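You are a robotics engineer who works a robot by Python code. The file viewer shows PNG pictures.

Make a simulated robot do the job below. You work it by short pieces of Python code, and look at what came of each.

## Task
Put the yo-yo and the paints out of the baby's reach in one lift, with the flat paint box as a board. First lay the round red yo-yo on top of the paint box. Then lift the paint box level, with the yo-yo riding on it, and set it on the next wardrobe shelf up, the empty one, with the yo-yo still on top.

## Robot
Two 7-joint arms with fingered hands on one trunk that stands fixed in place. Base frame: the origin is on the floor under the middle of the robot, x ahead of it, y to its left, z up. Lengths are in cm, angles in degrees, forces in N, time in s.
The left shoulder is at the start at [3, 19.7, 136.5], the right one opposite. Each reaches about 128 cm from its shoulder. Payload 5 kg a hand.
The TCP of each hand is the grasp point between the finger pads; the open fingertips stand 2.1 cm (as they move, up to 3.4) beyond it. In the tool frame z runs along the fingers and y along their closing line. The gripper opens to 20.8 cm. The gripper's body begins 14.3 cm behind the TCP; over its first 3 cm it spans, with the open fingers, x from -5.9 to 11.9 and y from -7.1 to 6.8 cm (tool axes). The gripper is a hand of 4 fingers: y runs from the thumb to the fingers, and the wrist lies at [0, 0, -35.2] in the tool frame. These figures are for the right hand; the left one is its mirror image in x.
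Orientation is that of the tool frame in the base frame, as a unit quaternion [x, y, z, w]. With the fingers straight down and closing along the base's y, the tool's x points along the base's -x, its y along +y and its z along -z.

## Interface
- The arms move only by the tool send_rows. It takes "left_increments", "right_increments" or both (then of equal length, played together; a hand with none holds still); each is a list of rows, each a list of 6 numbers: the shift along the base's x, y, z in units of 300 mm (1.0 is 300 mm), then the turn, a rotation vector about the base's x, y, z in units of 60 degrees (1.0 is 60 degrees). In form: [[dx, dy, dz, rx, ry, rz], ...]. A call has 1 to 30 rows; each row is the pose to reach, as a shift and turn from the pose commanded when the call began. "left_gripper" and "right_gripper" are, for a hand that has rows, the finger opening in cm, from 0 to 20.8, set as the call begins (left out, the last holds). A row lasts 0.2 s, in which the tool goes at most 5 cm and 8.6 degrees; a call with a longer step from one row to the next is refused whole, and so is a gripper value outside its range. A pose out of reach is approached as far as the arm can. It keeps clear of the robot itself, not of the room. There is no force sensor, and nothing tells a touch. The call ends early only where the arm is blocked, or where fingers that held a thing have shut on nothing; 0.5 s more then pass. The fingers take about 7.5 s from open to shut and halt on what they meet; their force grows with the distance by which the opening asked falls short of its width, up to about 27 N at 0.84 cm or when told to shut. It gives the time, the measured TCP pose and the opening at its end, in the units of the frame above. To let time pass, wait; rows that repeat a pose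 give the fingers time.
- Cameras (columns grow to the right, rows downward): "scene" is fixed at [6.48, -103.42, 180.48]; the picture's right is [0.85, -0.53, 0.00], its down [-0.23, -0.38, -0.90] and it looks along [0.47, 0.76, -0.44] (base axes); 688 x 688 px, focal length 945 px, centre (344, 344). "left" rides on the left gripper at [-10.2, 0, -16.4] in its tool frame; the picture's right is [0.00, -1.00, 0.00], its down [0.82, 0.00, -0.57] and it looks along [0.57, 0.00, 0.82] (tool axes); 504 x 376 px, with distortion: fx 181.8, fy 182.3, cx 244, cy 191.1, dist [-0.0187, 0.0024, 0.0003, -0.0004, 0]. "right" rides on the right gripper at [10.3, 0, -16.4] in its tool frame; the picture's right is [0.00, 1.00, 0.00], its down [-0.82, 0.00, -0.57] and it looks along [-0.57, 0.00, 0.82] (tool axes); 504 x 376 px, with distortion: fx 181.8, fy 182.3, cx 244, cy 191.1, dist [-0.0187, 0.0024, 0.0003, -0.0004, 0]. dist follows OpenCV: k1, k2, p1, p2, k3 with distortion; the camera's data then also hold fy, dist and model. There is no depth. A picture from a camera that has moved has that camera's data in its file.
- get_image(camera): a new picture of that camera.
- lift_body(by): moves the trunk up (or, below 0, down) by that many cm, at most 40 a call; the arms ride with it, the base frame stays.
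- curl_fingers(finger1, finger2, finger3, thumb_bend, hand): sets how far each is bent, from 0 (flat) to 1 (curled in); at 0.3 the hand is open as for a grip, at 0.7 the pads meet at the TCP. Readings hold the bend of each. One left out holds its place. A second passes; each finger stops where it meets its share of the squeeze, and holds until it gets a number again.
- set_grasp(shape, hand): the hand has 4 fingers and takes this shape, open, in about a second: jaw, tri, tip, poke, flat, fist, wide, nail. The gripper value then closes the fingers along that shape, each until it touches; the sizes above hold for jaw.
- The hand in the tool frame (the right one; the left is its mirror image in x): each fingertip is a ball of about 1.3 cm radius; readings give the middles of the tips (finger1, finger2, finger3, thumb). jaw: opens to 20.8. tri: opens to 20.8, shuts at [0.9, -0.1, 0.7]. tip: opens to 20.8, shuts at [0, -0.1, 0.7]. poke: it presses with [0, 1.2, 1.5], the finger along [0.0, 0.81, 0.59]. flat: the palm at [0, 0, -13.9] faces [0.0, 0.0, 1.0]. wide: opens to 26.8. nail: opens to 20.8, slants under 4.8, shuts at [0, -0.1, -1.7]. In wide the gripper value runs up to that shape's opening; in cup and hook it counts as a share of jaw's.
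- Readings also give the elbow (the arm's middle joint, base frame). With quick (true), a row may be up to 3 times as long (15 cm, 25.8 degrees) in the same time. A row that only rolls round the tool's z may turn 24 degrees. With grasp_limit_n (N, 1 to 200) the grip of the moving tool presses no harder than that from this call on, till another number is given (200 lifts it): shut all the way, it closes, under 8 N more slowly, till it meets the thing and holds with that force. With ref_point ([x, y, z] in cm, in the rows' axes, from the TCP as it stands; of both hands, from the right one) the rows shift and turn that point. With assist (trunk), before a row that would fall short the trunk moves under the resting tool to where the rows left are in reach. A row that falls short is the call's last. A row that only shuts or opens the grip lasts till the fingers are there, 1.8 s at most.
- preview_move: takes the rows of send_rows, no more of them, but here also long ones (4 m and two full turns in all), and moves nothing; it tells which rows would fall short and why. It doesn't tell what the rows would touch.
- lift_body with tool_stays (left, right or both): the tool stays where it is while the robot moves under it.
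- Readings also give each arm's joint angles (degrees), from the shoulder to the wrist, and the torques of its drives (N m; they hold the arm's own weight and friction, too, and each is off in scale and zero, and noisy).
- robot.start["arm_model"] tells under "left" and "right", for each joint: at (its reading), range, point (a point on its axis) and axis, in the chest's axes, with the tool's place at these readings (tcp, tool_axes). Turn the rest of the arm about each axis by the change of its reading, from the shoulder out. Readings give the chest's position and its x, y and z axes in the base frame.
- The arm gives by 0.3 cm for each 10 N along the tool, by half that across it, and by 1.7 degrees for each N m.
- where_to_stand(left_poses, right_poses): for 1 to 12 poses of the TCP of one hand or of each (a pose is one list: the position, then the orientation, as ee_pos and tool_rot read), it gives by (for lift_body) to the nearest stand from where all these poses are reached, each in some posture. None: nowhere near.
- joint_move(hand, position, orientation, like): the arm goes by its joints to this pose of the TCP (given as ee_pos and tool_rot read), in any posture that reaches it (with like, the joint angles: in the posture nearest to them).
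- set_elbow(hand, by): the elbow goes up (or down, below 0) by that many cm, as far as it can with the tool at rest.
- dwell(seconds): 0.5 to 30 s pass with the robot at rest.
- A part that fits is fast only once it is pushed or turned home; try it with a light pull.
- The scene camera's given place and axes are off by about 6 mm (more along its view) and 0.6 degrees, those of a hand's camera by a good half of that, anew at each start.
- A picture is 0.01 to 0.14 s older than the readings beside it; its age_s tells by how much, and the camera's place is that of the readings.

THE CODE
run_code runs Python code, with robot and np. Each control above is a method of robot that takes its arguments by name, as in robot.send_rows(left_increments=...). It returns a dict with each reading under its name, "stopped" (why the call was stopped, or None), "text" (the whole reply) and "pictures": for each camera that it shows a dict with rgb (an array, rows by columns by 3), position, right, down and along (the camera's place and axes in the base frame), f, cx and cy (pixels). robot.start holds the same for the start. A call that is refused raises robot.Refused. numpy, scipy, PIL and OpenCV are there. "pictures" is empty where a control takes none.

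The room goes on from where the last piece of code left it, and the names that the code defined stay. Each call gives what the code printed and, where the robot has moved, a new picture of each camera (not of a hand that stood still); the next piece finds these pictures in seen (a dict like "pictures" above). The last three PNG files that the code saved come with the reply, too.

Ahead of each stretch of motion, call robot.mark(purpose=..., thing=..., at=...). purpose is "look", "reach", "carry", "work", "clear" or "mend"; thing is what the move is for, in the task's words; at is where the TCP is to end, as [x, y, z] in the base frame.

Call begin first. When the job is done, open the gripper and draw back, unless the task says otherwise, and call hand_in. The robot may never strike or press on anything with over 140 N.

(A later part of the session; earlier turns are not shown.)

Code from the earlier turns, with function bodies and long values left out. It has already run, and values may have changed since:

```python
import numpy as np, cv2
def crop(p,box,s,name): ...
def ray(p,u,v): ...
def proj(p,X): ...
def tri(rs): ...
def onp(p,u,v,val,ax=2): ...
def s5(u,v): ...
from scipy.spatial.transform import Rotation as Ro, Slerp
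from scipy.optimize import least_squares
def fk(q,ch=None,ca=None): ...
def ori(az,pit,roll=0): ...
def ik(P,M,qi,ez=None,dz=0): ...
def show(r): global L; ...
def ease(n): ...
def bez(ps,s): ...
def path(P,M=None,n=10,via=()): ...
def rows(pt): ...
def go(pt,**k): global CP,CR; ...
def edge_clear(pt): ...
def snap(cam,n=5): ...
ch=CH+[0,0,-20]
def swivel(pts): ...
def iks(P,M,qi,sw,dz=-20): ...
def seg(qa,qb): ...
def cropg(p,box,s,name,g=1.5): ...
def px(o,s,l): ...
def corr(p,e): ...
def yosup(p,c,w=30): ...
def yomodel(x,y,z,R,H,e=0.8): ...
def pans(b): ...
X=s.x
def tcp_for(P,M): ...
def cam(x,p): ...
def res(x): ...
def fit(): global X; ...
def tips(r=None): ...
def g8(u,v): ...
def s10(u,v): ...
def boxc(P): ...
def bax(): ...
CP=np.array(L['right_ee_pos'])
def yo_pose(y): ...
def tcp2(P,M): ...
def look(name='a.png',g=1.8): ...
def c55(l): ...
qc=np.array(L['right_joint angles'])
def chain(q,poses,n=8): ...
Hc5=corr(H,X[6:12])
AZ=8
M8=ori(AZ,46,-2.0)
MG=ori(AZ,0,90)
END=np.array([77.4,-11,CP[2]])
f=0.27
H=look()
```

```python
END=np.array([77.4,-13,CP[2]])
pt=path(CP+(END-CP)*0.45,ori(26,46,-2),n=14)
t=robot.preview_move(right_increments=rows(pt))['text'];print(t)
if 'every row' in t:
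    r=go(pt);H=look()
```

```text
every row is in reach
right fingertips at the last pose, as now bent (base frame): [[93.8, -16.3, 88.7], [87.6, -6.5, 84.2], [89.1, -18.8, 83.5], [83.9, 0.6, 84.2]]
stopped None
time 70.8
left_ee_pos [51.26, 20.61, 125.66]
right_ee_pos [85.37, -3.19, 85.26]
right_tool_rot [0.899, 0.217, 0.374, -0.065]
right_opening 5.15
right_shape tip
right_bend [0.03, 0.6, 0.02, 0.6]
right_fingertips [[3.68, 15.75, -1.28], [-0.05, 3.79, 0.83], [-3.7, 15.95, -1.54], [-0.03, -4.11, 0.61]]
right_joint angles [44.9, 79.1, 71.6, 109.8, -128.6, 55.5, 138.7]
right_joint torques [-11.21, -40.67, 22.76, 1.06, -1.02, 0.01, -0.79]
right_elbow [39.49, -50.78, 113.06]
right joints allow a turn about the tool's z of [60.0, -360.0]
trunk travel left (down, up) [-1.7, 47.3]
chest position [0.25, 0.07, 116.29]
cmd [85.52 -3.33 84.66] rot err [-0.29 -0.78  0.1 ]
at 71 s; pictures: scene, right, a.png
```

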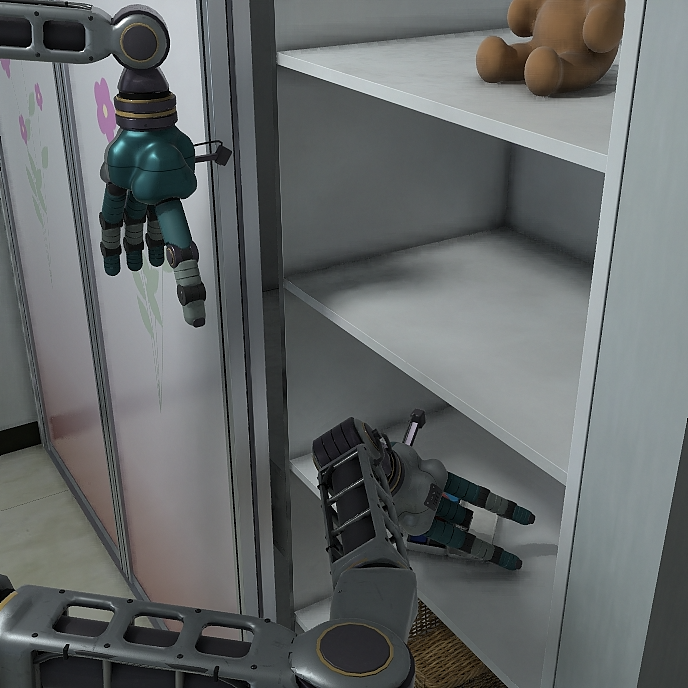

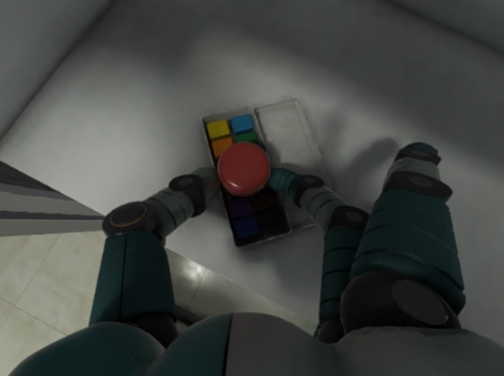

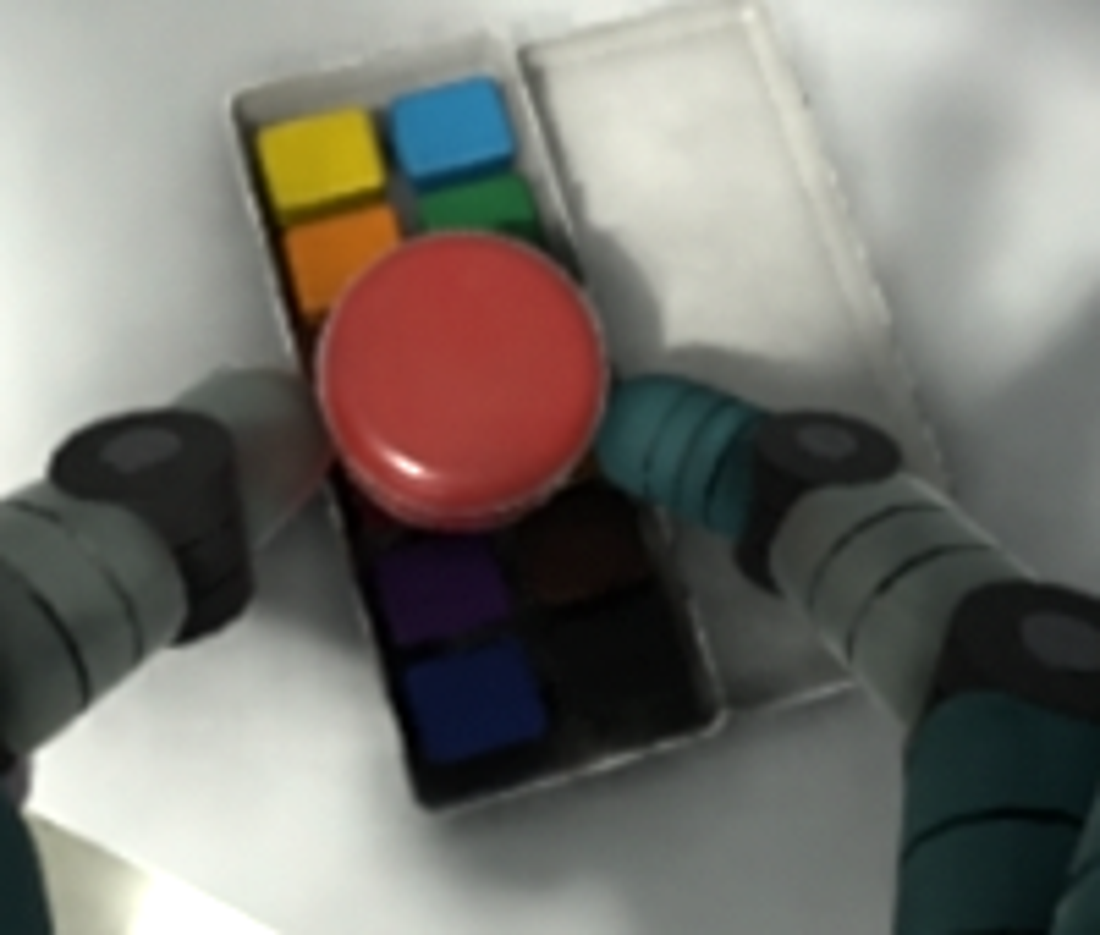

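```python
def boxfit(H,idx,pts,z=None):
    Hc=corr(H,X[6:12]);b0=np.r_[H['tcp'][0][:2],83.3,X[15]]
    s2=least_squares(lambda b:(proj(Hc,pans(np.r_[b,X[16:18]]))[idx]-pts).ravel(),b0);print('box',s2.x,np.abs(s2.fun).max())
    X[12:16]=s2.x;return Hc
Hc=boxfit(H,[0,4,5,6],c55([(322,158),(444,590),(476,702),(453,126)]));u,w=bax()
print('yo',boxc(onp(Hc,*c55((463,372)),86.5)),[boxc(t) for t in tips()])
print('edge',onp(Hc,*c55((30,812)),82.3),onp(Hc,*c55((280,934)),82.3),onp(Hc,290,313,82.3))
def hookpose(c,az,du,z,dw=0.1):
    a=np.radians(az);uu=np.array([np.cos(a),np.sin(a),0]);ww=np.array([uu[1],-uu[0],0])
    P=np.r_[c[:2],0]+uu*(du-0.5)+ww*(dw+0.15);P[2]=z;return P,ori(az,46,-0.3)
az0=X[15]
P1,Mh=hookpose(X[12:15],az0,4.5,86.4,dw=-0.1)
P0,_=hookpose(X[12:15],az0,-1.5,86.6,dw=-0.1)
pt=path(P1,Mh,n=11,via=[CP+[0,0,2.0],P0])
print(np.array([boxc(p) for p,R in pt]));print(robot.preview_move(right_increments=rows(pt))['text'])
```

```text
box [86.87 -2.54 83.39 41.98] 0.5118290099498495
yo [-0.25 -0.23 86.5 ] [array([-4.16, 14.93, 89.47]), array([-2.07,  3.3 , 84.81]), array([-9.51, 13.85, 84.49]), array([-0.04, -4.34, 84.62])]
edge [75.06  1.81 82.3 ] [75.17 -4.04 82.3 ] [ 74.83 -14.29  82.3 ]
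[[-1.53 -0.31 84.93]
 [-1.53 -0.3  85.3 ]
 [-1.52 -0.27 85.68]
 [-1.44 -0.23 86.02]
 [-1.21 -0.17 86.27]
 [-0.75 -0.1  86.42]
 [-0.02 -0.04 86.49]
 [ 0.97  0.01 86.49]
 [ 2.1   0.04 86.46]
 [ 3.2   0.05 86.43]
 [ 4.    0.05 86.4 ]]
every row is in reach
right fingertips at the last pose, as now bent (base frame): [[101.6, -10.4, 90.0], [92.7, -2.3, 85.9], [97.7, -14.3, 85.0], [87.3, 3.5, 85.9]]
at 71 s; pictures: scene
```

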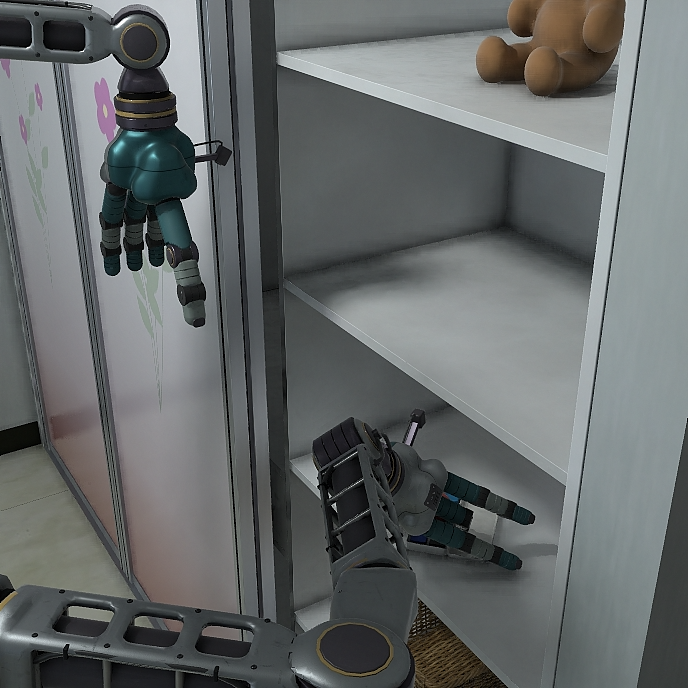

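```python
P2,_=hookpose(X[12:15],az0,10.4,84.55)
robot.mark(purpose='reach',thing='paint box',at=[float(v) for v in P2])
r=go(pt,right_gripper=7.3)
if not r['stopped']:
    pt=path(P2,Mh,n=13,via=[P2+[0,0,2.0]-1.5*u,P2+[0,0,2.4]+0.3*u,P2+[0,0,1.6]+0.2*u])
    print(np.array([boxc(p) for p,R in pt]))
    r=go(pt,right_gripper=1.8)
print([boxc(t) for t in tips()])
H=look();cropg(H,(150,140,370,350),5,'a.png',1.6)
```

```text
stopped None
time 73.5
left_ee_pos [51.28, 20.59, 125.66]
right_ee_pos [89.76, -0.04, 86.41]
right_tool_rot [0.866, 0.331, 0.351, -0.132]
right_opening 7.33
right_shape tip
right_bend [0.0, 0.56, 0.0, 0.56]
right_fingertips [[3.72, 16.35, -1.92], [0.06, 4.95, 0.86], [-3.69, 16.39, -2.04], [-0.03, -5.13, 0.59]]
right_joint angles [41.3, 78.4, 72.0, 95.5, -103.7, 44.2, 106.2]
right_joint torques [-15.87, -49.0, 30.37, 0.88, -1.21, -3.8, -1.17]
right_elbow [41.14, -48.89, 114.56]
right joints allow a turn about the tool's z of [80.0, -280.0]
trunk travel left (down, up) [-1.7, 47.3]
chest position [0.32, 0.03, 116.26]
cmd [89.88  0.1  86.4 ] rot err [ 0.09  0.02 -0.23]
[[ 4.64  0.08 86.42]
 [ 5.54  0.12 86.47]
 [ 6.54  0.15 86.52]
 [ 7.52  0.19 86.56]
 [ 8.38  0.21 86.57]
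 [ 9.06  0.23 86.52]
 [ 9.53  0.24 86.39]
 [ 9.82  0.25 86.16]
 [ 9.95  0.25 85.85]
 [ 9.98  0.25 85.49]
 [ 9.96  0.25 85.11]
 [ 9.93  0.25 84.79]
 [ 9.9   0.25 84.55]]
stopped None
time 76.4
left_ee_pos [51.29, 20.62, 125.64]
right_ee_pos [94.33, 3.89, 84.5]
right_tool_rot [0.865, 0.334, 0.352, -0.131]
right_opening 1.72
right_shape tip
right_bend [0.0, 0.67, 0.0, 0.67]
right_fingertips [[3.69, 16.42, -2.03], [0.0, 2.17, 0.78], [-3.63, 16.4, -2.03], [-0.05, -2.4, 0.64]]
right_joint angles [34.7, 81.8, 70.2, 86.3, -103.1, 43.0, 103.4]
right_joint torques [-17.6, -52.24, 30.89, 2.07, -1.28, -3.91, -1.0]
right_elbow [44.43, -43.73, 113.38]
right joints allow a turn about the tool's z of [90.0, -270.0]
trunk travel left (down, up) [-1.7, 47.3]
chest position [0.34, 0.05, 116.27]
cmd [94.4   3.89 84.55] rot err [-0.07 -0.2   0.05]
[array([11.1 , 16.59, 88.67]), array([10.39,  2.38, 83.96]), array([ 5.84, 16.62, 83.57]), array([10.26, -2.19, 83.99])]
at 76 s; pictures: scene, right, a.png
```

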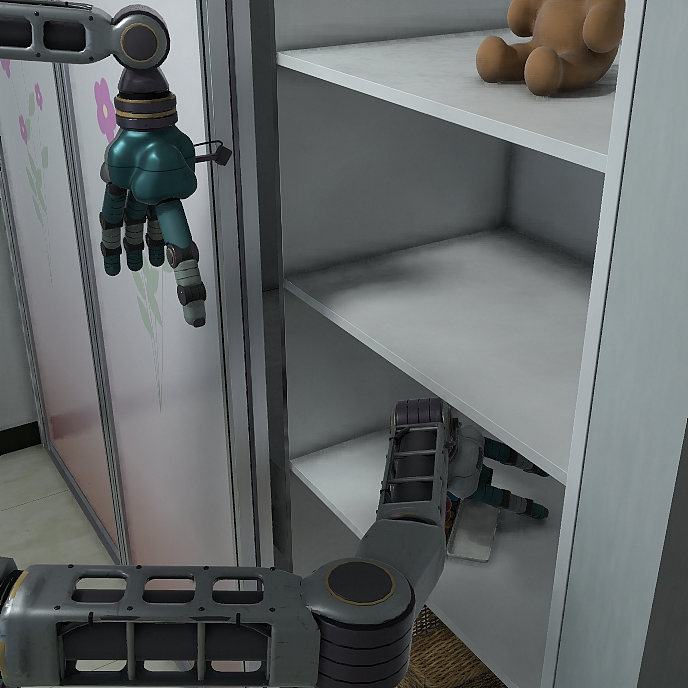

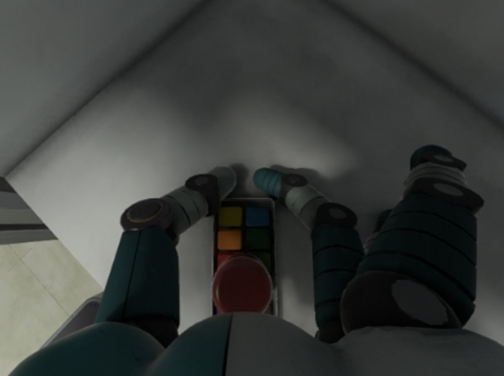

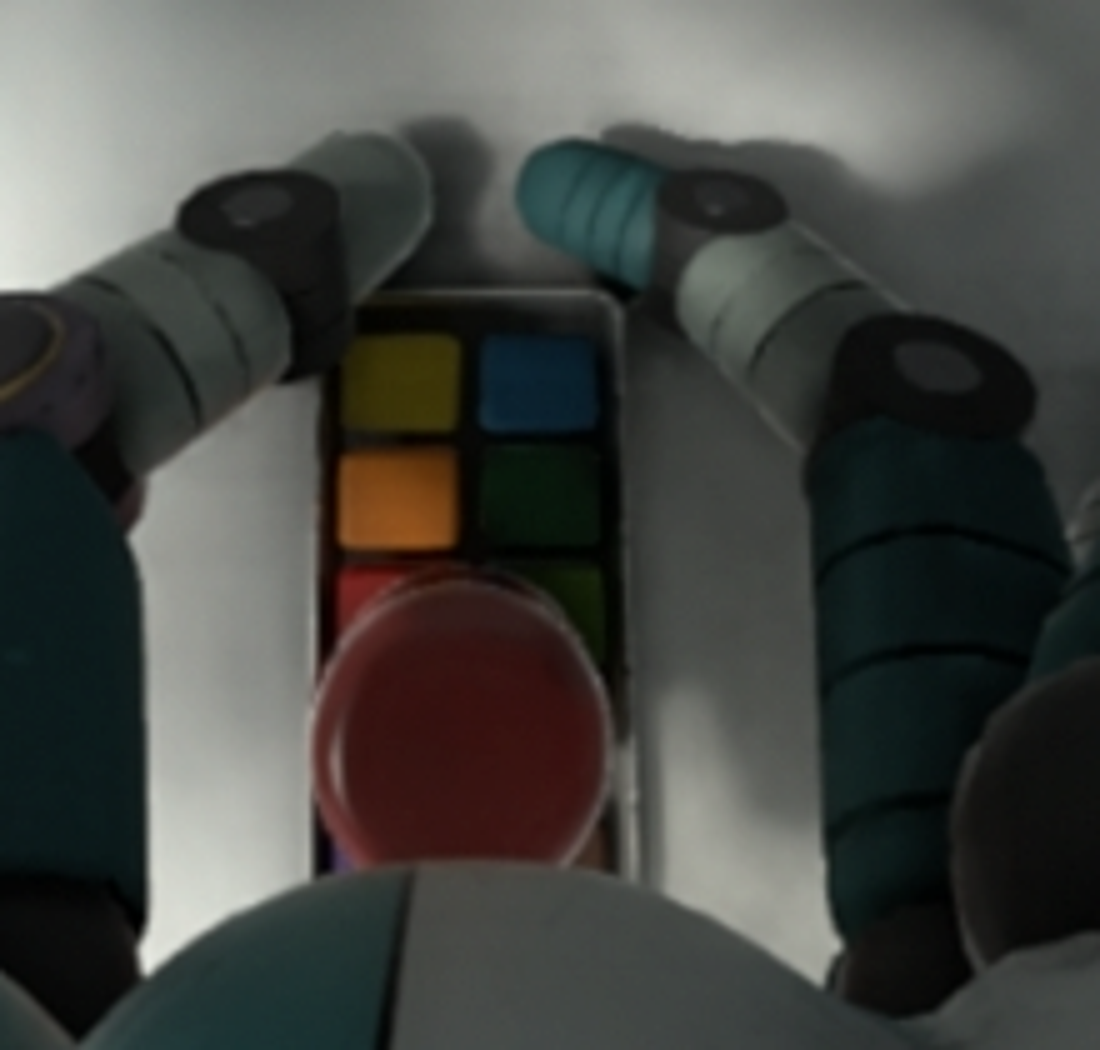

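```python
def arc(c0,a0,a1,Ltot,slip,s):
    ts=np.linspace(0,s,60);c=np.array(c0[:2],float)
    for t0,t1 in zip(ts,ts[1:]):
        a=np.radians(a0+(a1-a0)*(t0+t1)/2+180+slip);c=c+Ltot*(t1-t0)*np.array([np.cos(a),np.sin(a)])
    return c,a0+(a1-a0)*s
c0=X[12:15].copy();Lt=14.8
print(arc(c0,42,6,Lt,30,1))
def hk(s,du):
    c,a=arc(c0,42,6,Lt,30,s);P,M=hookpose(c,a,du,84.55);return P,Ro.from_matrix(M)
full=[hk(0,10.1),hk(0,9.8)]+[hk(s,9.75) for s in ease(28)]
print(robot.preview_move(right_increments=rows(full))['text'])
robot.mark(purpose='work',thing='paint box with the yo-yo on it',at=[float(v) for v in full[-1][0]])
r=go([hk(0,10.1),hk(0,9.8)]+[hk(s*0.45,9.75) for s in ease(14)])
H=look();cropg(H,(150,140,370,350),5,'a.png',1.6)
```

```text
(array([ 78.31, -14.32]), 6)
every row is in reach
right fingertips at the last pose, as now bent (base frame): [[90.4, -29.7, 88.7], [88.2, -15.7, 84.0], [85.1, -30.4, 83.5], [87.6, -11.2, 84.1]]
stopped None
time 80.0
left_ee_pos [51.29, 20.61, 125.63]
right_ee_pos [92.32, -4.72, 84.53]
right_tool_rot [0.904, 0.208, 0.364, -0.08]
right_opening 1.89
right_shape tip
right_bend [0.0, 0.67, 0.0, 0.66]
right_fingertips [[3.69, 16.42, -2.03], [0.0, 2.17, 0.78], [-3.63, 16.4, -2.03], [0.07, -2.36, 0.55]]
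right_joint angles [41.4, 79.1, 70.6, 97.3, -120.2, 49.2, 130.1]
right_joint torques [-14.12, -49.82, 28.83, 1.55, -2.13, -2.43, -1.0]
right_elbow [41.04, -48.63, 113.81]
right joints allow a turn about the tool's z of [70.0, -360.0]
trunk travel left (down, up) [-1.7, 47.3]
chest position [0.32, 0.04, 116.27]
cmd [92.39 -4.7  84.55] rot err [-0.18  0.16 -0.04]
at 80 s; pictures: scene, right, a.png
```

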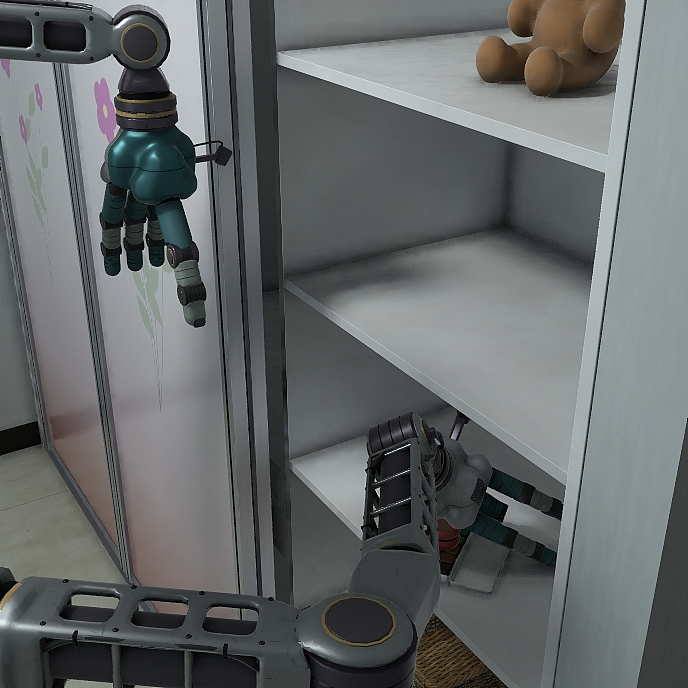

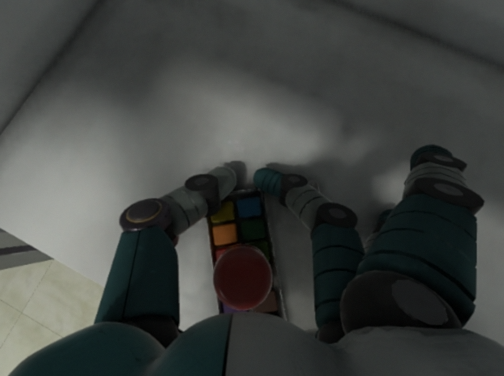

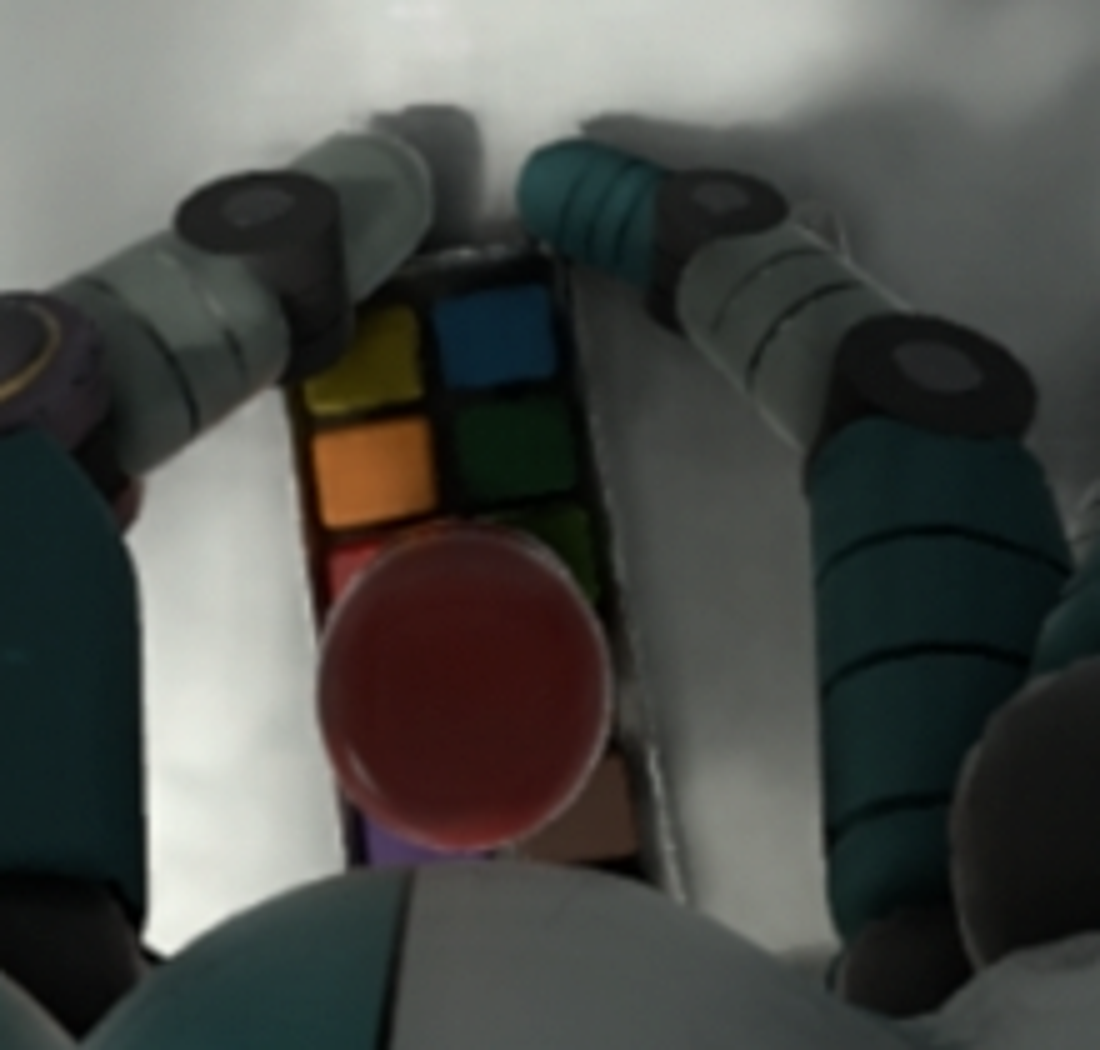

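```python
def c5(l):return px((150,140),5,l)
def boxfit(H,idx,pts,z=83.37):
    Hc=corr(H,X[6:12])
    s2=least_squares(lambda b:(proj(Hc,pans(np.r_[b[:2],z,b[2],X[16:18]]))[idx]-pts).ravel(),np.r_[X[12:14],X[15]]);print('box',s2.x,np.abs(s2.fun).max())
    X[12:16]=np.r_[s2.x[:2],z,s2.x[2]];return Hc
Hc=boxfit(H,[1,6,7],c5([(374,471),(497,338),(513,450)]));u,w=bax()
print(arc(c0,42,6,Lt,30,.45),[boxc(t) for t in tips()])
```

```text
box [84.23 -8.32 33.65] 0.35899596586489224
(array([83.95, -8.5 ]), 25.8) [array([ 7.73, 17.9 , 88.66]), array([ 8.97,  3.72, 83.98]), array([ 2.49, 17.19, 83.6 ]), array([ 9.48, -0.79, 84.17])]
at 80 s; pictures: none, as the robot has not moved
```

```python
def frame(az):
    a=np.radians(az);uu=np.array([np.cos(a),np.sin(a),0]);return uu,np.array([uu[1],-uu[0],0])
def f2pose(c,az,fu,fw,rel,fy=3.6,z=84.55):
    uu,ww=frame(az);M=ori(az+rel,46,-0.3)
    P=np.r_[c[:2],0]+uu*fu+ww*fw-M@np.array([0,fy,0.82]);P[2]=z;return P,Ro.from_matrix(M)
c1=X[12:15].copy();a1=X[15]
pt=[]
for i,s in enumerate(ease(12)):
    fu,fw,rel=bez([[8.97,3.72,-7.85],[10.4,3.4,-7],[10.2,1.4,-2],[10.1,1.4,25]],s)
    pt.append(f2pose(c1,a1,fu,fw,rel,fy=min(3.6,2.17+0.25*(i+1))))
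cor=c1-8*u+1.7*w
def rot(s):
    a=a1-s;uu,ww=frame(a);return cor+8*uu-1.7*ww,a
for s in ease(16):
    c,a=rot(23*s);pt.append(f2pose(c,a,10.1,1.4+min(1,s*6)*0.55,25))
t=robot.preview_move(right_increments=rows(pt))['text'];print(t,[boxc(p+R.apply([0,-3.8,.6])) for p,R in pt[:12]])
robot.mark(purpose='work',thing='paint box with the yo-yo on it',at=[float(v) for v in pt[-1][0]])
if 'every row' in t:
    r=go(pt,right_gripper=4.6)
    H=look();cropg(H,(150,140,370,350),5,'a.png',1.6);print(rot(23))
```

```text
every row is in reach
right fingertips at the last pose, as now bent (base frame): [[104.3, -21.0, 88.7], [95.4, -9.9, 84.0], [100.0, -24.2, 83.5], [92.6, -6.3, 84.2]] [array([ 9.83, -2.51, 84.1 ]), array([10.06, -2.87, 84.1 ]), array([10.26, -3.31, 84.1 ]), array([10.38, -3.83, 84.1 ]), array([10.34, -4.42, 84.1 ]), array([10.11, -4.96, 84.1 ]), array([ 9.7 , -5.29, 84.1 ]), array([ 9.13, -5.53, 84.1 ]), array([ 8.48, -5.62, 84.1 ]), array([ 7.81, -5.56, 84.1 ]), array([ 7.23, -5.41, 84.1 ]), array([ 6.83, -5.24, 84.1 ])]
stopped None
time 86.0
left_ee_pos [51.15, 20.5, 125.67]
right_ee_pos [93.72, -8.44, 84.55]
right_tool_rot [0.882, 0.285, 0.357, -0.114]
right_opening 4.63
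right_shape tip
right_bend [0.0, 0.61, 0.0, 0.61]
right_fingertips [[3.69, 16.42, -2.03], [-0.04, 3.62, 0.77], [-3.73, 16.41, -1.96], [-0.02, -3.92, 0.62]]
right_joint angles [44.0, 76.2, 69.0, 91.1, -101.5, 39.9, 105.2]
right_joint torques [-16.58, -51.94, 30.28, 0.2, -1.29, -3.52, -1.04]
right_elbow [39.44, -50.94, 115.3]
right joints allow a turn about the tool's z of [70.0, -280.0]
trunk travel left (down, up) [-1.7, 47.3]
chest position [0.32, 0.0, 116.28]
cmd [93.78 -8.47 84.55] rot err [0.15 0.07 0.11]
(array([ 86.06, -11.02,  83.37]), np.float64(10.65244122530725))
at 86 s; pictures: scene, right, a.png
```

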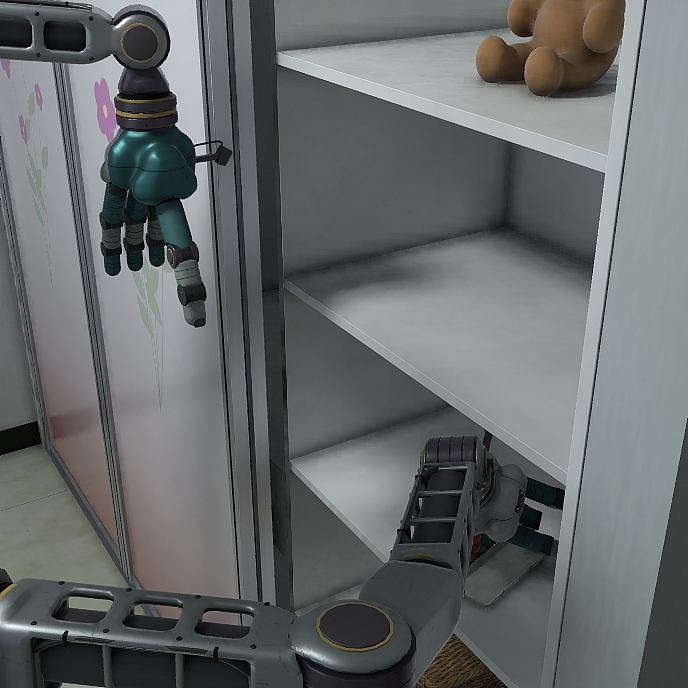

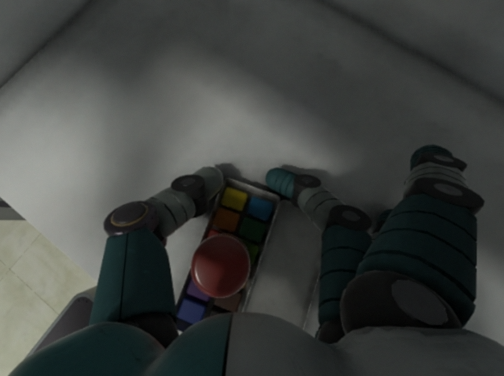

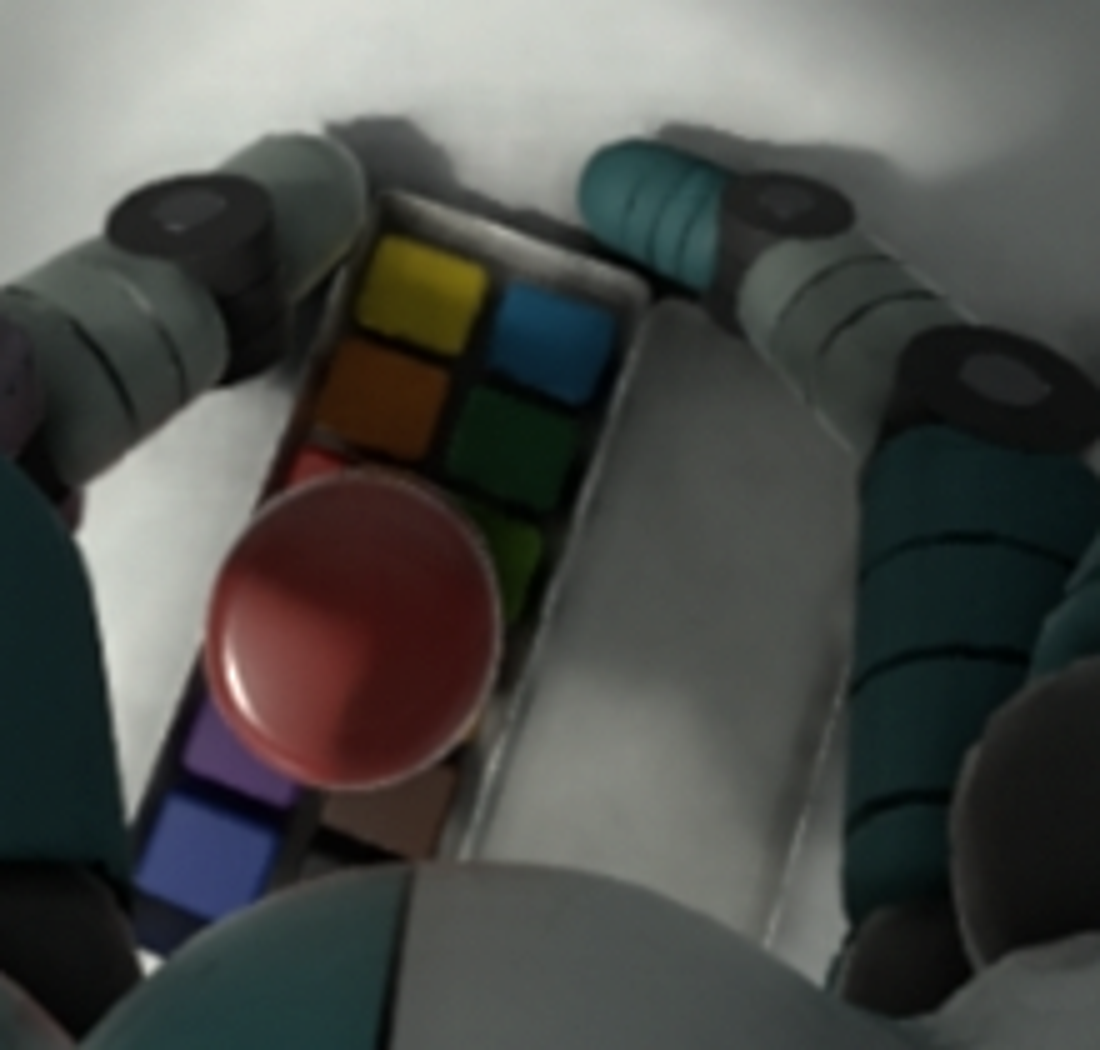

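```python
Hc=boxfit(H,[0,1,5,6,7],c5([(422,295),(382,399),(208,852),(549,342),(511,448)]));u,w=bax()
print([boxc(t) for t in tips()])
print('edge',onp(Hc,0,196,82.3),onp(Hc,90,273,82.3))
d=np.array([np.cos(np.radians(210)),np.sin(np.radians(210)),0])
T=CP-0.5*u+5.0*d
robot.mark(purpose='work',thing='paint box with the yo-yo on it',at=[float(v) for v in T+3.5*d])
r=go(path(T,ori(33,46,-0.3),n=11,via=[CP-1.5*u]))
H=look();cropg(H,(150,140,370,350),5,'a.png',1.6)
```

```text
box [ 86.04 -11.36  15.15] 1.0497412507668287
[array([15.12, 14.11, 88.61]), array([ 9.93,  2.4 , 83.98]), array([10.17, 15.97, 83.41]), array([ 7.19, -4.63, 84.08])]
edge [75.27 15.16 82.3 ] [75.4   0.04 82.3 ]
stopped None
time 89.4
left_ee_pos [51.16, 20.48, 125.67]
right_ee_pos [89.07, -11.01, 84.5]
right_tool_rot [0.889, 0.264, 0.36, -0.103]
right_opening 4.53
right_shape tip
right_bend [0.0, 0.61, 0.0, 0.61]
right_fingertips [[3.69, 16.42, -2.03], [0.02, 3.6, 0.89], [-3.73, 16.41, -1.96], [-0.02, -3.92, 0.62]]
right_joint angles [49.8, 74.1, 69.8, 100.8, -109.0, 41.0, 115.1]
right_joint torques [-15.15, -47.87, 30.07, -0.34, -1.75, -3.39, -0.91]
right_elbow [36.05, -54.47, 116.16]
right joints allow a turn about the tool's z of [80.0, -360.0]
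trunk travel left (down, up) [-1.7, 47.3]
chest position [0.45, 0.02, 116.05]
cmd [ 88.97 -11.1   84.55] rot err [-0.1  -0.03 -0.08]
at 89 s; pictures: scene, right, a.png
```

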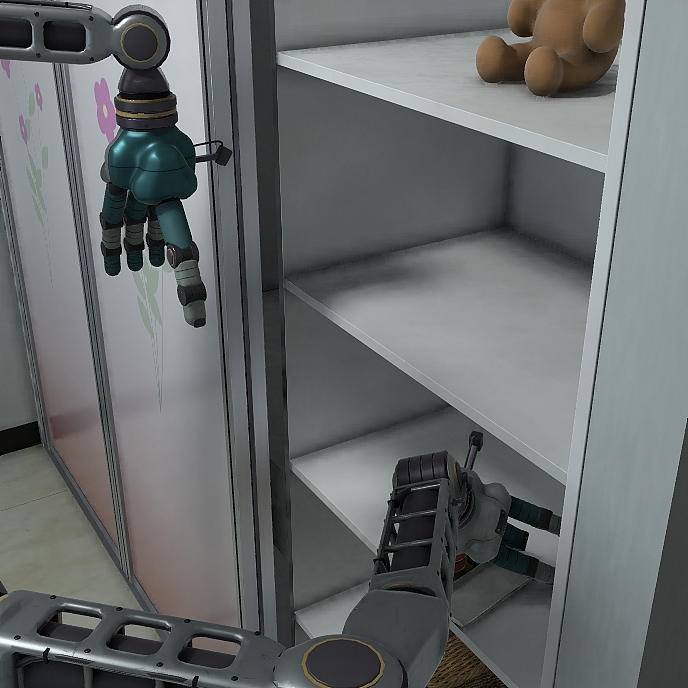

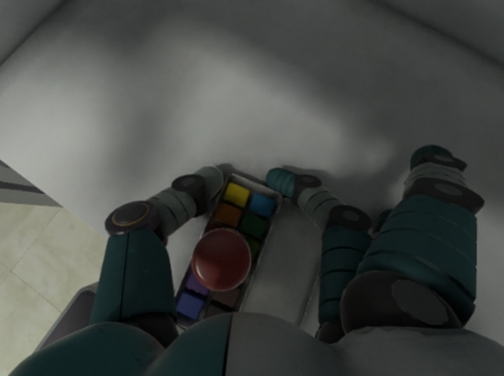

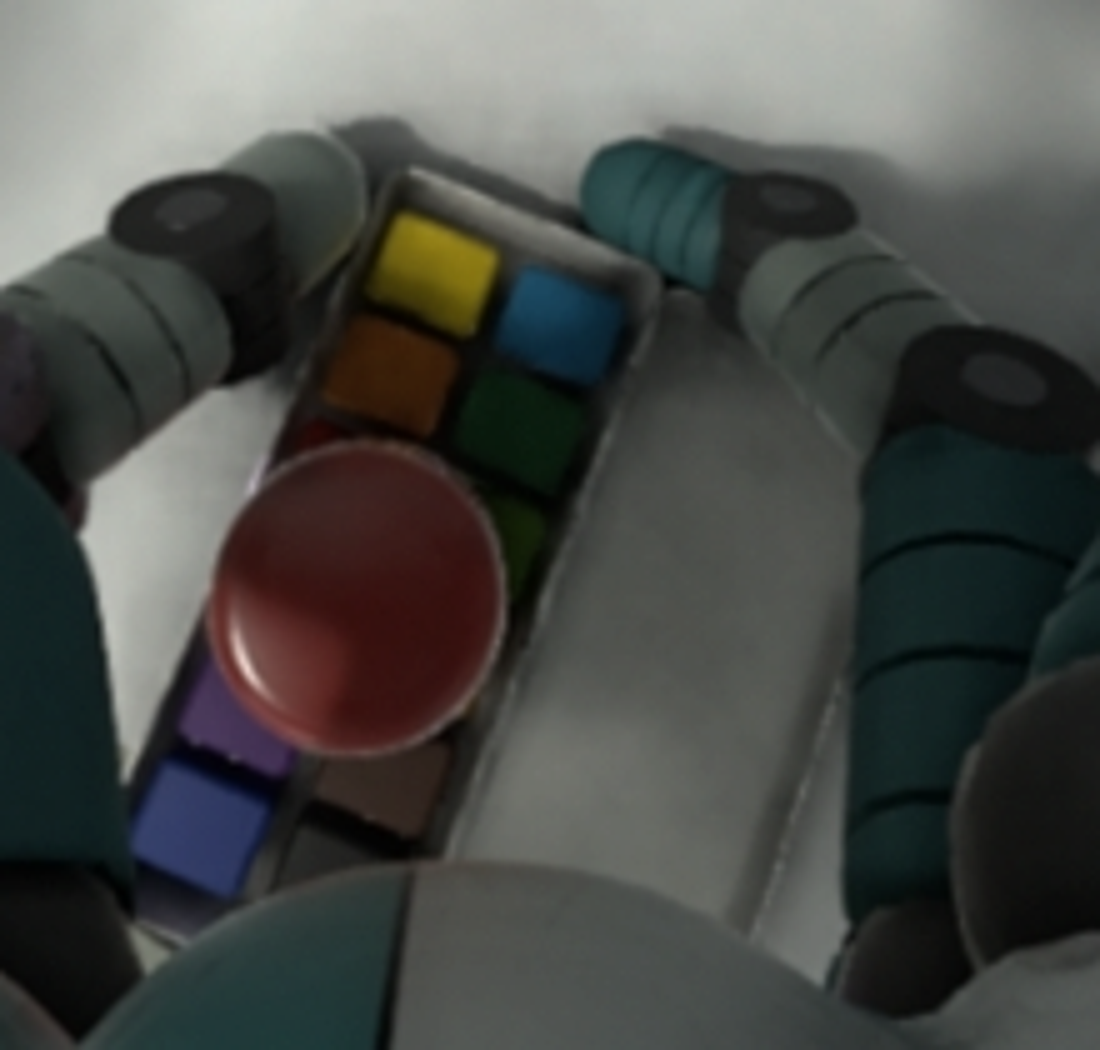

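```python
Hc=boxfit(H,[0,1,5,6,7],c5([(433,272),(390,375),(201,827),(560,324),(519,430)]));u,w=bax()
print([boxc(t) for t in tips()])
print('edge',onp(Hc,0,160,82.3),onp(Hc,104,235,82.3))
d=np.array([np.cos(np.radians(204)),np.sin(np.radians(204)),0])
ln=(X[12]-78.2)/-d[0];print(ln)
if 2<ln<5:
    r=go(path(CP+ln*d,ori(30.5,46,-0.3),n=10))
    H=look();cropg(H,(150,140,370,350),5,'a.png',1.6)
```

```text
box [ 81.7  -13.4   10.64] 0.2966579785608303
[array([15.05, 13.7 , 88.64]), array([ 9.63,  2.1 , 83.9 ]), array([10.16, 15.73, 83.43]), array([ 6.58, -4.77, 84.01])]
edge [75.15 16.54 82.3 ] [75.36 -0.42 82.3 ]
3.833232575859208
stopped None
time 91.9
left_ee_pos [51.14, 20.47, 125.68]
right_ee_pos [85.34, -12.72, 84.5]
right_tool_rot [0.894, 0.246, 0.361, -0.098]
right_opening 4.63
right_shape tip
right_bend [0.0, 0.61, 0.0, 0.61]
right_fingertips [[3.69, 16.42, -2.03], [0.07, 3.55, 0.7], [-3.73, 16.41, -1.96], [-0.02, -3.92, 0.62]]
right_joint angles [53.8, 72.6, 70.3, 107.5, -113.9, 42.2, 122.4]
right_joint torques [-13.92, -45.81, 30.27, -0.02, -1.76, -3.12, -0.99]
right_elbow [33.27, -56.94, 116.3]
right joints allow a turn about the tool's z of [80.0, -360.0]
trunk travel left (down, up) [-1.7, 47.3]
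chest position [0.43, 0.01, 116.05]
cmd [ 85.47 -12.66  84.55] rot err [0.11 0.13 0.21]
at 92 s; pictures: scene, right, a.png
```

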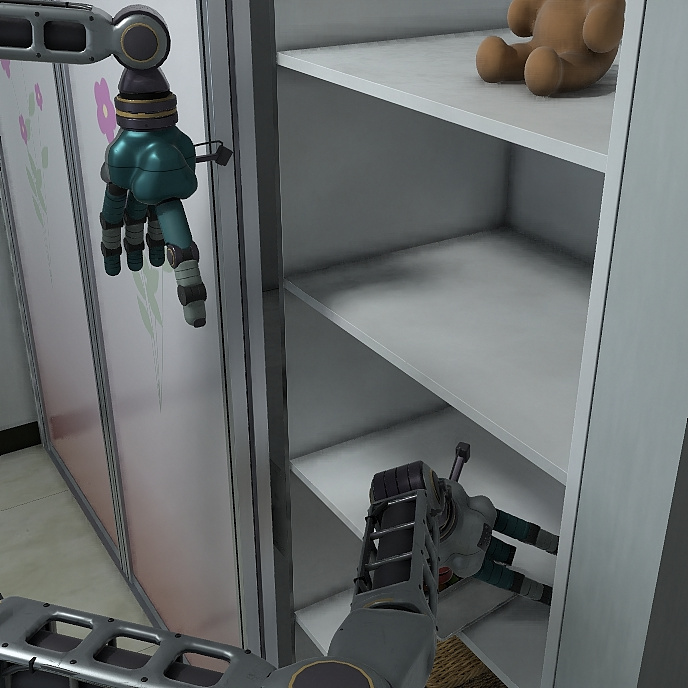

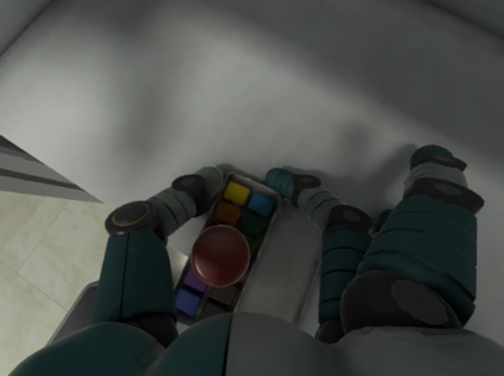

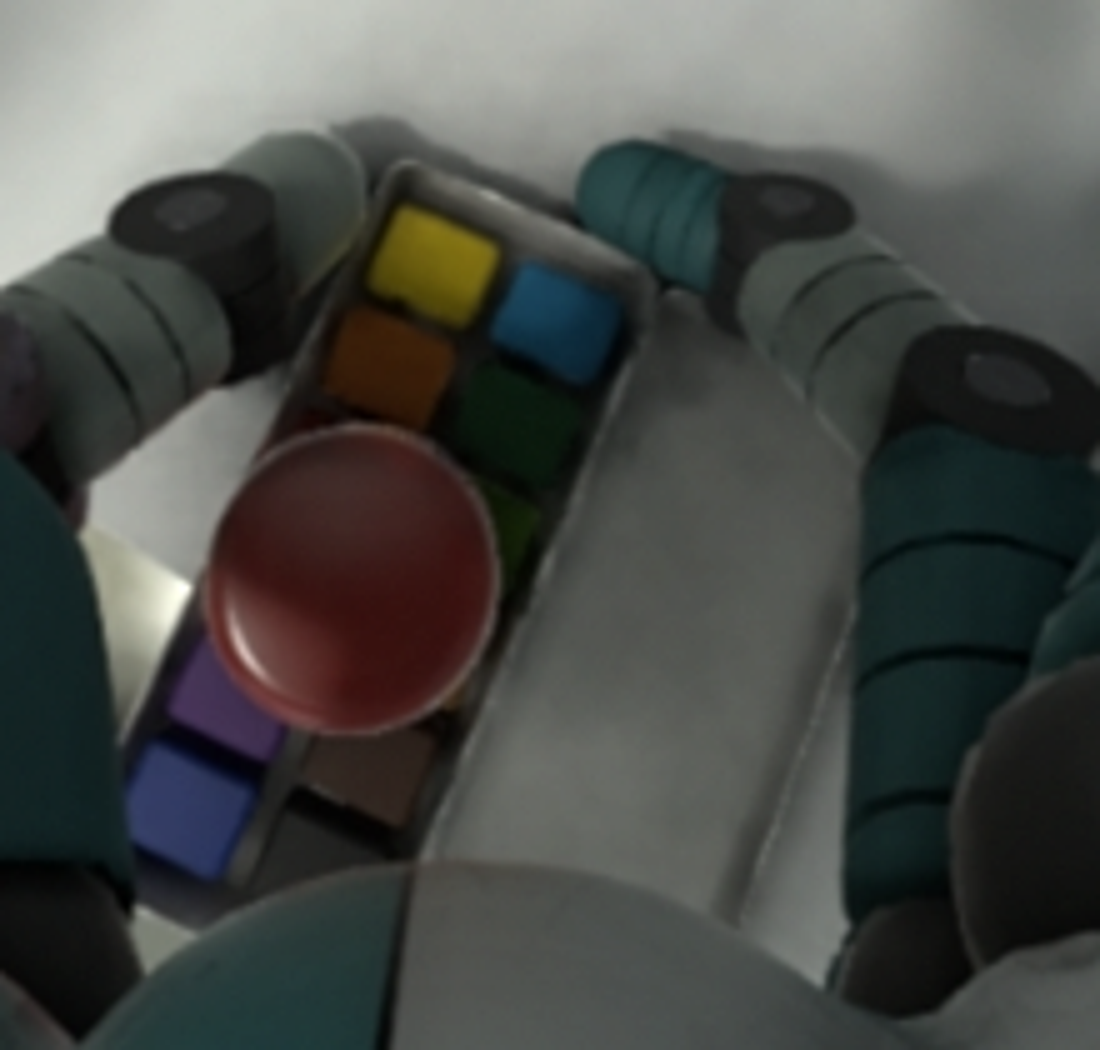

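```python
Hc=boxfit(H,[0,1,5,6,7],c5([(434,266),(387,366),(190,808),(558,322),(516,425)]));u,w=bax()
print('edge',onp(Hc,0,135,82.3),onp(Hc,106,205,82.3),boxc(onp(Hc,*c5((190,585)),82.3)),'yo',boxc(onp(Hc,*c5((353,585)),86.5)))
# sphere model of the hand (jaw, opening op) and obstacles
def handpts(op,tip=False):
    y=op/2+1.4;P=[]
    for x in(-3.7,0,3.7):
        yy=16.4 if (tip and x!=0) else y
        P+=[[x,yy,.8 if yy<16 else -2,1.5],[x,max(yy*.75+3.3,0) if yy<16 else 13,-2.3 if yy<16 else -4.5,2],[x,min(yy*.3+7,10),-7,2.4]]
    P+=[[0,-y,.6,1.9],[0,-(y*.75+3.3),-2.5,2.3],[0,-(y*.3+7),-7,2.8],[0,0,-18,7.5],[11,0,-16.4,2.8],[0,0,-27,4.5],[0,0,-35.2,5.2]]
    return np.array(P)
def clear(p,R,op,tip=False):
    hp_=handpts(op,tip);Hh=R.apply(hp_[:,:3])+p;rr=hp_[:,3];out=[]
    for z0,z1 in((80.1,82.3),(116.9,119.2),(153.9,156.2)):
        out.append((np.hypot(np.maximum(74.6-Hh[:,0],0),np.maximum(np.maximum(z0-Hh[:,2],Hh[:,2]-z1),0))-rr).min())
    B=np.array([boxc(h) for h in Hh])
    def bd(lo,hi):return (np.linalg.norm(np.maximum(np.maximum(np.array(lo)-B,B-np.array(hi)),0),axis=1)-rr).min()
    return np.array([min(out),bd([-8.2,-3.3,82],[8.2,10.2,83.8]),bd([-3.1,-3,83],[2.6,2.6,87.3])])
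qc=np.array(L['right_joint angles'])
PA=np.array([64,-15,93.]);MA=ori(42,30,0)
ptA=path(PA,MA,n=18,via=[CP+0.8*u-0.5*w+[0,0,5],CP+1.0*u+[0,0,10.5],CP+[-5,-.5,8.5]])
for p,R in ptA:print(p,clear(p,R,4.6,True))
qA=chain(qc,[(ptA[8][0],ptA[8][1].as_matrix()),(PA,MA)])
MG=ori(X[15],-3,90);PC=np.r_[(X[12:15]-15*u+1.7*w)[:2],82.9]
qC,c=iks(PC,MG,np.array([70,90,35,135,-55,-72,100.]),88);print('C',PC,qC,c)
for s in np.linspace(0,1,11):
    p,T_,pts=fk(qA+(qC-qA)*s,ch);d=PC-PA;dev=np.linalg.norm(p-(PA+d*np.clip((p-PA)@d/(d@d),0,1)))
    print(round(s,1),p,round(dev,1),clear(p,Ro.from_matrix(T_),20.8))
```

```text
box [ 78.   -14.47   6.69] 0.4462579234262307
edge [75.01 18.27 82.3 ] [74.94  0.59 82.3 ] [-2.54 -3.72 82.3 ] yo [-0.09 -0.16 86.5 ]
[ 85.54 -12.61  85.06] [ 0.17 -0.44  0.69]
[ 85.63 -12.54  85.78] [0.83 0.09 0.73]
[ 85.72 -12.48  86.68] [1.66 0.88 0.93]
[ 85.77 -12.43  87.7 ] [2.6  1.84 1.38]
[ 85.73 -12.42  88.79] [3.6  2.88 2.03]
[ 85.55 -12.44  89.87] [4.59 3.94 2.77]
[ 85.14 -12.49  90.87] [4.23 4.92 3.03]
[ 84.46 -12.6   91.72] [3.49 5.76 3.2 ]
[ 83.43 -12.74  92.39] [2.94 6.43 3.32]
[ 82.02 -12.93  92.86] [2.61 6.9  3.53]
[ 80.23 -13.15  93.13] [2.47 7.17 3.79]
[ 78.07 -13.41  93.25] [2.91 7.29 3.9 ]
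[ 75.62 -13.7   93.25] [4.44 7.19 3.96]
[ 72.99 -14.    93.19] [6.66 7.05 3.95]
[ 70.32 -14.3   93.11] [7.18 6.9  4.2 ]
[ 67.8  -14.58  93.05] [7.08 6.77 5.4 ]
[ 65.62 -14.82  93.01] [7.06 6.68 6.92]
[ 64. -15.  93.] [7.3  6.64 8.23]
[ 83.43 -12.74  92.39] [  59.96   69.72   75.22  111.57 -107.5    34.57  113.61] 0.0 el [ 29.26 -59.82 118.27] wr [ 61.1  -29.22 114.07] 85
[ 64. -15.  93.] [  85.59   69.83   79.56  137.04 -115.92   25.43  112.51] 0.0 el [ 10.69 -67.05 115.85] wr [ 41.33 -35.4  110.6 ] 86
C [ 63.3 -17.9  82.9] [ 74.22  90.24  33.92 137.   -55.11 -76.83 104.95] 1.5519334210104464e-25
0.0 [ 64. -15.  93.] 0.0 [6.44 4.1  6.91]
0.1 [61.69 -9.22 93.78] 6.3 [6.37 2.67 4.53]
0.2 [60.05 -5.05 95.63] 11.0 [7.66 3.08 5.34]
0.3 [59.32 -2.62 97.85] 14.1 [9.05 5.2  7.38]
0.4 [59.56 -1.87 99.74] 15.4 [9.91 7.01 7.9 ]
0.5 [ 60.61  -2.61 100.67] 15.0 [9.9  6.95 7.11]
0.6 [ 62.12  -4.55 100.18] 12.8 [8.71 5.28 5.45]
0.7 [63.64 -7.34 98.01] 9.2 [6.07 2.01 3.07]
0.8 [ 64.65 -10.66  94.19] 4.5 [ 3.72 -1.26  3.84]
0.9 [ 64.65 -14.25  89.  ] 2.0 [5.85 3.54 7.78]
1.0 [ 63.3 -17.9  82.9] 0.0 [12.15 10.64 11.61]
at 92 s; pictures: none, as the robot has not moved
```

```python
PA=np.array([79,-13.2,93.3]);MA=ori(36,38,0)
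ptA=path(PA,MA,n=12,via=[CP+0.8*u-0.5*w+[0,0,4],CP+1.0*u+[0,0,9.3]])
print(np.array([clear(p,R,4.6,True) for p,R in ptA])[3:].min(0),[clear(*ptA[-1],o) for o in(20.8,12,5)])
PB=np.array([60,-14,90.]);MB=ori(49,15,22)
ptB=path(PB,MB,n=20,via=[[66,-13.6,94]])
print(np.array([clear(p,R,max(6,20.8-.55*i)) for i,(p,R) in enumerate(ptB)]).min(0))
qB=chain(qc,[(PA,MA),(PB,MB)],n=14)
PC=np.r_[(X[12:15]-14.5*u+1.7*w)[:2],82.9]
qC,c=iks(PC,MG,qC,88);print('C',PC,qC,c)
def jcheck(qa,qb,Pa,Pb,op):
    for s in np.linspace(0,1,11):
        p,T_,pts=fk(qa+(qb-qa)*s,ch);d=Pb-Pa;dev=np.linalg.norm(p-(Pa+d*np.clip((p-Pa)@d/(d@d),0,1)))
        print(round(s,1),p,round(dev,1),clear(p,Ro.from_matrix(T_),op))
jcheck(qB,qC,PB,PC,8)
print(robot.preview_move(right_increments=rows(ptA+ptB[1::2]))['text'])
```

```text
[1.96 2.24 1.7 ] [array([2.07, 4.59, 6.81]), array([2.07, 4.59, 2.93]), array([2.07, 4.59, 1.13])]
[-1.5  -1.5   1.43]
[ 79.  -13.2  93.3] [  64.23   67.96   77.05  118.6  -110.97   35.56  118.55] 0.0 el [ 26.21 -61.6  119.22] wr [ 56.55 -29.51 114.97] 84
[ 60. -14.  90.] [ 96.98  93.91  79.24 129.79 -69.65  28.48  64.18] 0.0 el [  1.4  -63.19  96.15] wr [ 40.26 -41.9   98.45] 106
C [ 63.8  -17.84  82.9 ] [ 73.8   90.25  34.36 136.58 -54.59 -76.69 105.07] 2.928815325950181e-22
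0.0 [ 60. -14.  90.] 0.0 [10.07  5.48  8.47]
0.1 [ 61.8  -11.41  91.44] 3.5 [9.16 4.27 7.19]
0.2 [63.34 -9.58 92.48] 6.1 [8.39 3.55 6.19]
0.3 [64.64 -8.48 93.01] 7.8 [7.66 2.77 5.22]
0.4 [65.68 -8.09 92.98] 8.7 [6.93 2.11 4.15]
0.5 [66.44 -8.34 92.35] 8.9 [5.94 1.15 3.12]
0.6 [66.86 -9.2  91.15] 8.4 [5.13 0.39 2.77]
0.7 [ 66.86 -10.62  89.46] 7.4 [ 4.14 -0.25  3.53]
0.8 [ 66.38 -12.56  87.41] 5.7 [ 4.4  -0.23  4.88]
0.9 [ 65.37 -14.98  85.16] 3.2 [6.06 2.23 7.31]
1.0 [ 63.8  -17.84  82.9 ] 0.0 [8.61 5.36 8.95]
every row is in reach
right fingertips at the last pose, as now bent (base frame): [[71.9, -25.7, 87.7], [62.8, -15.5, 88.5], [68.6, -25.4, 81.1], [57.5, -11.1, 91.3]]
at 92 s; pictures: scene
```

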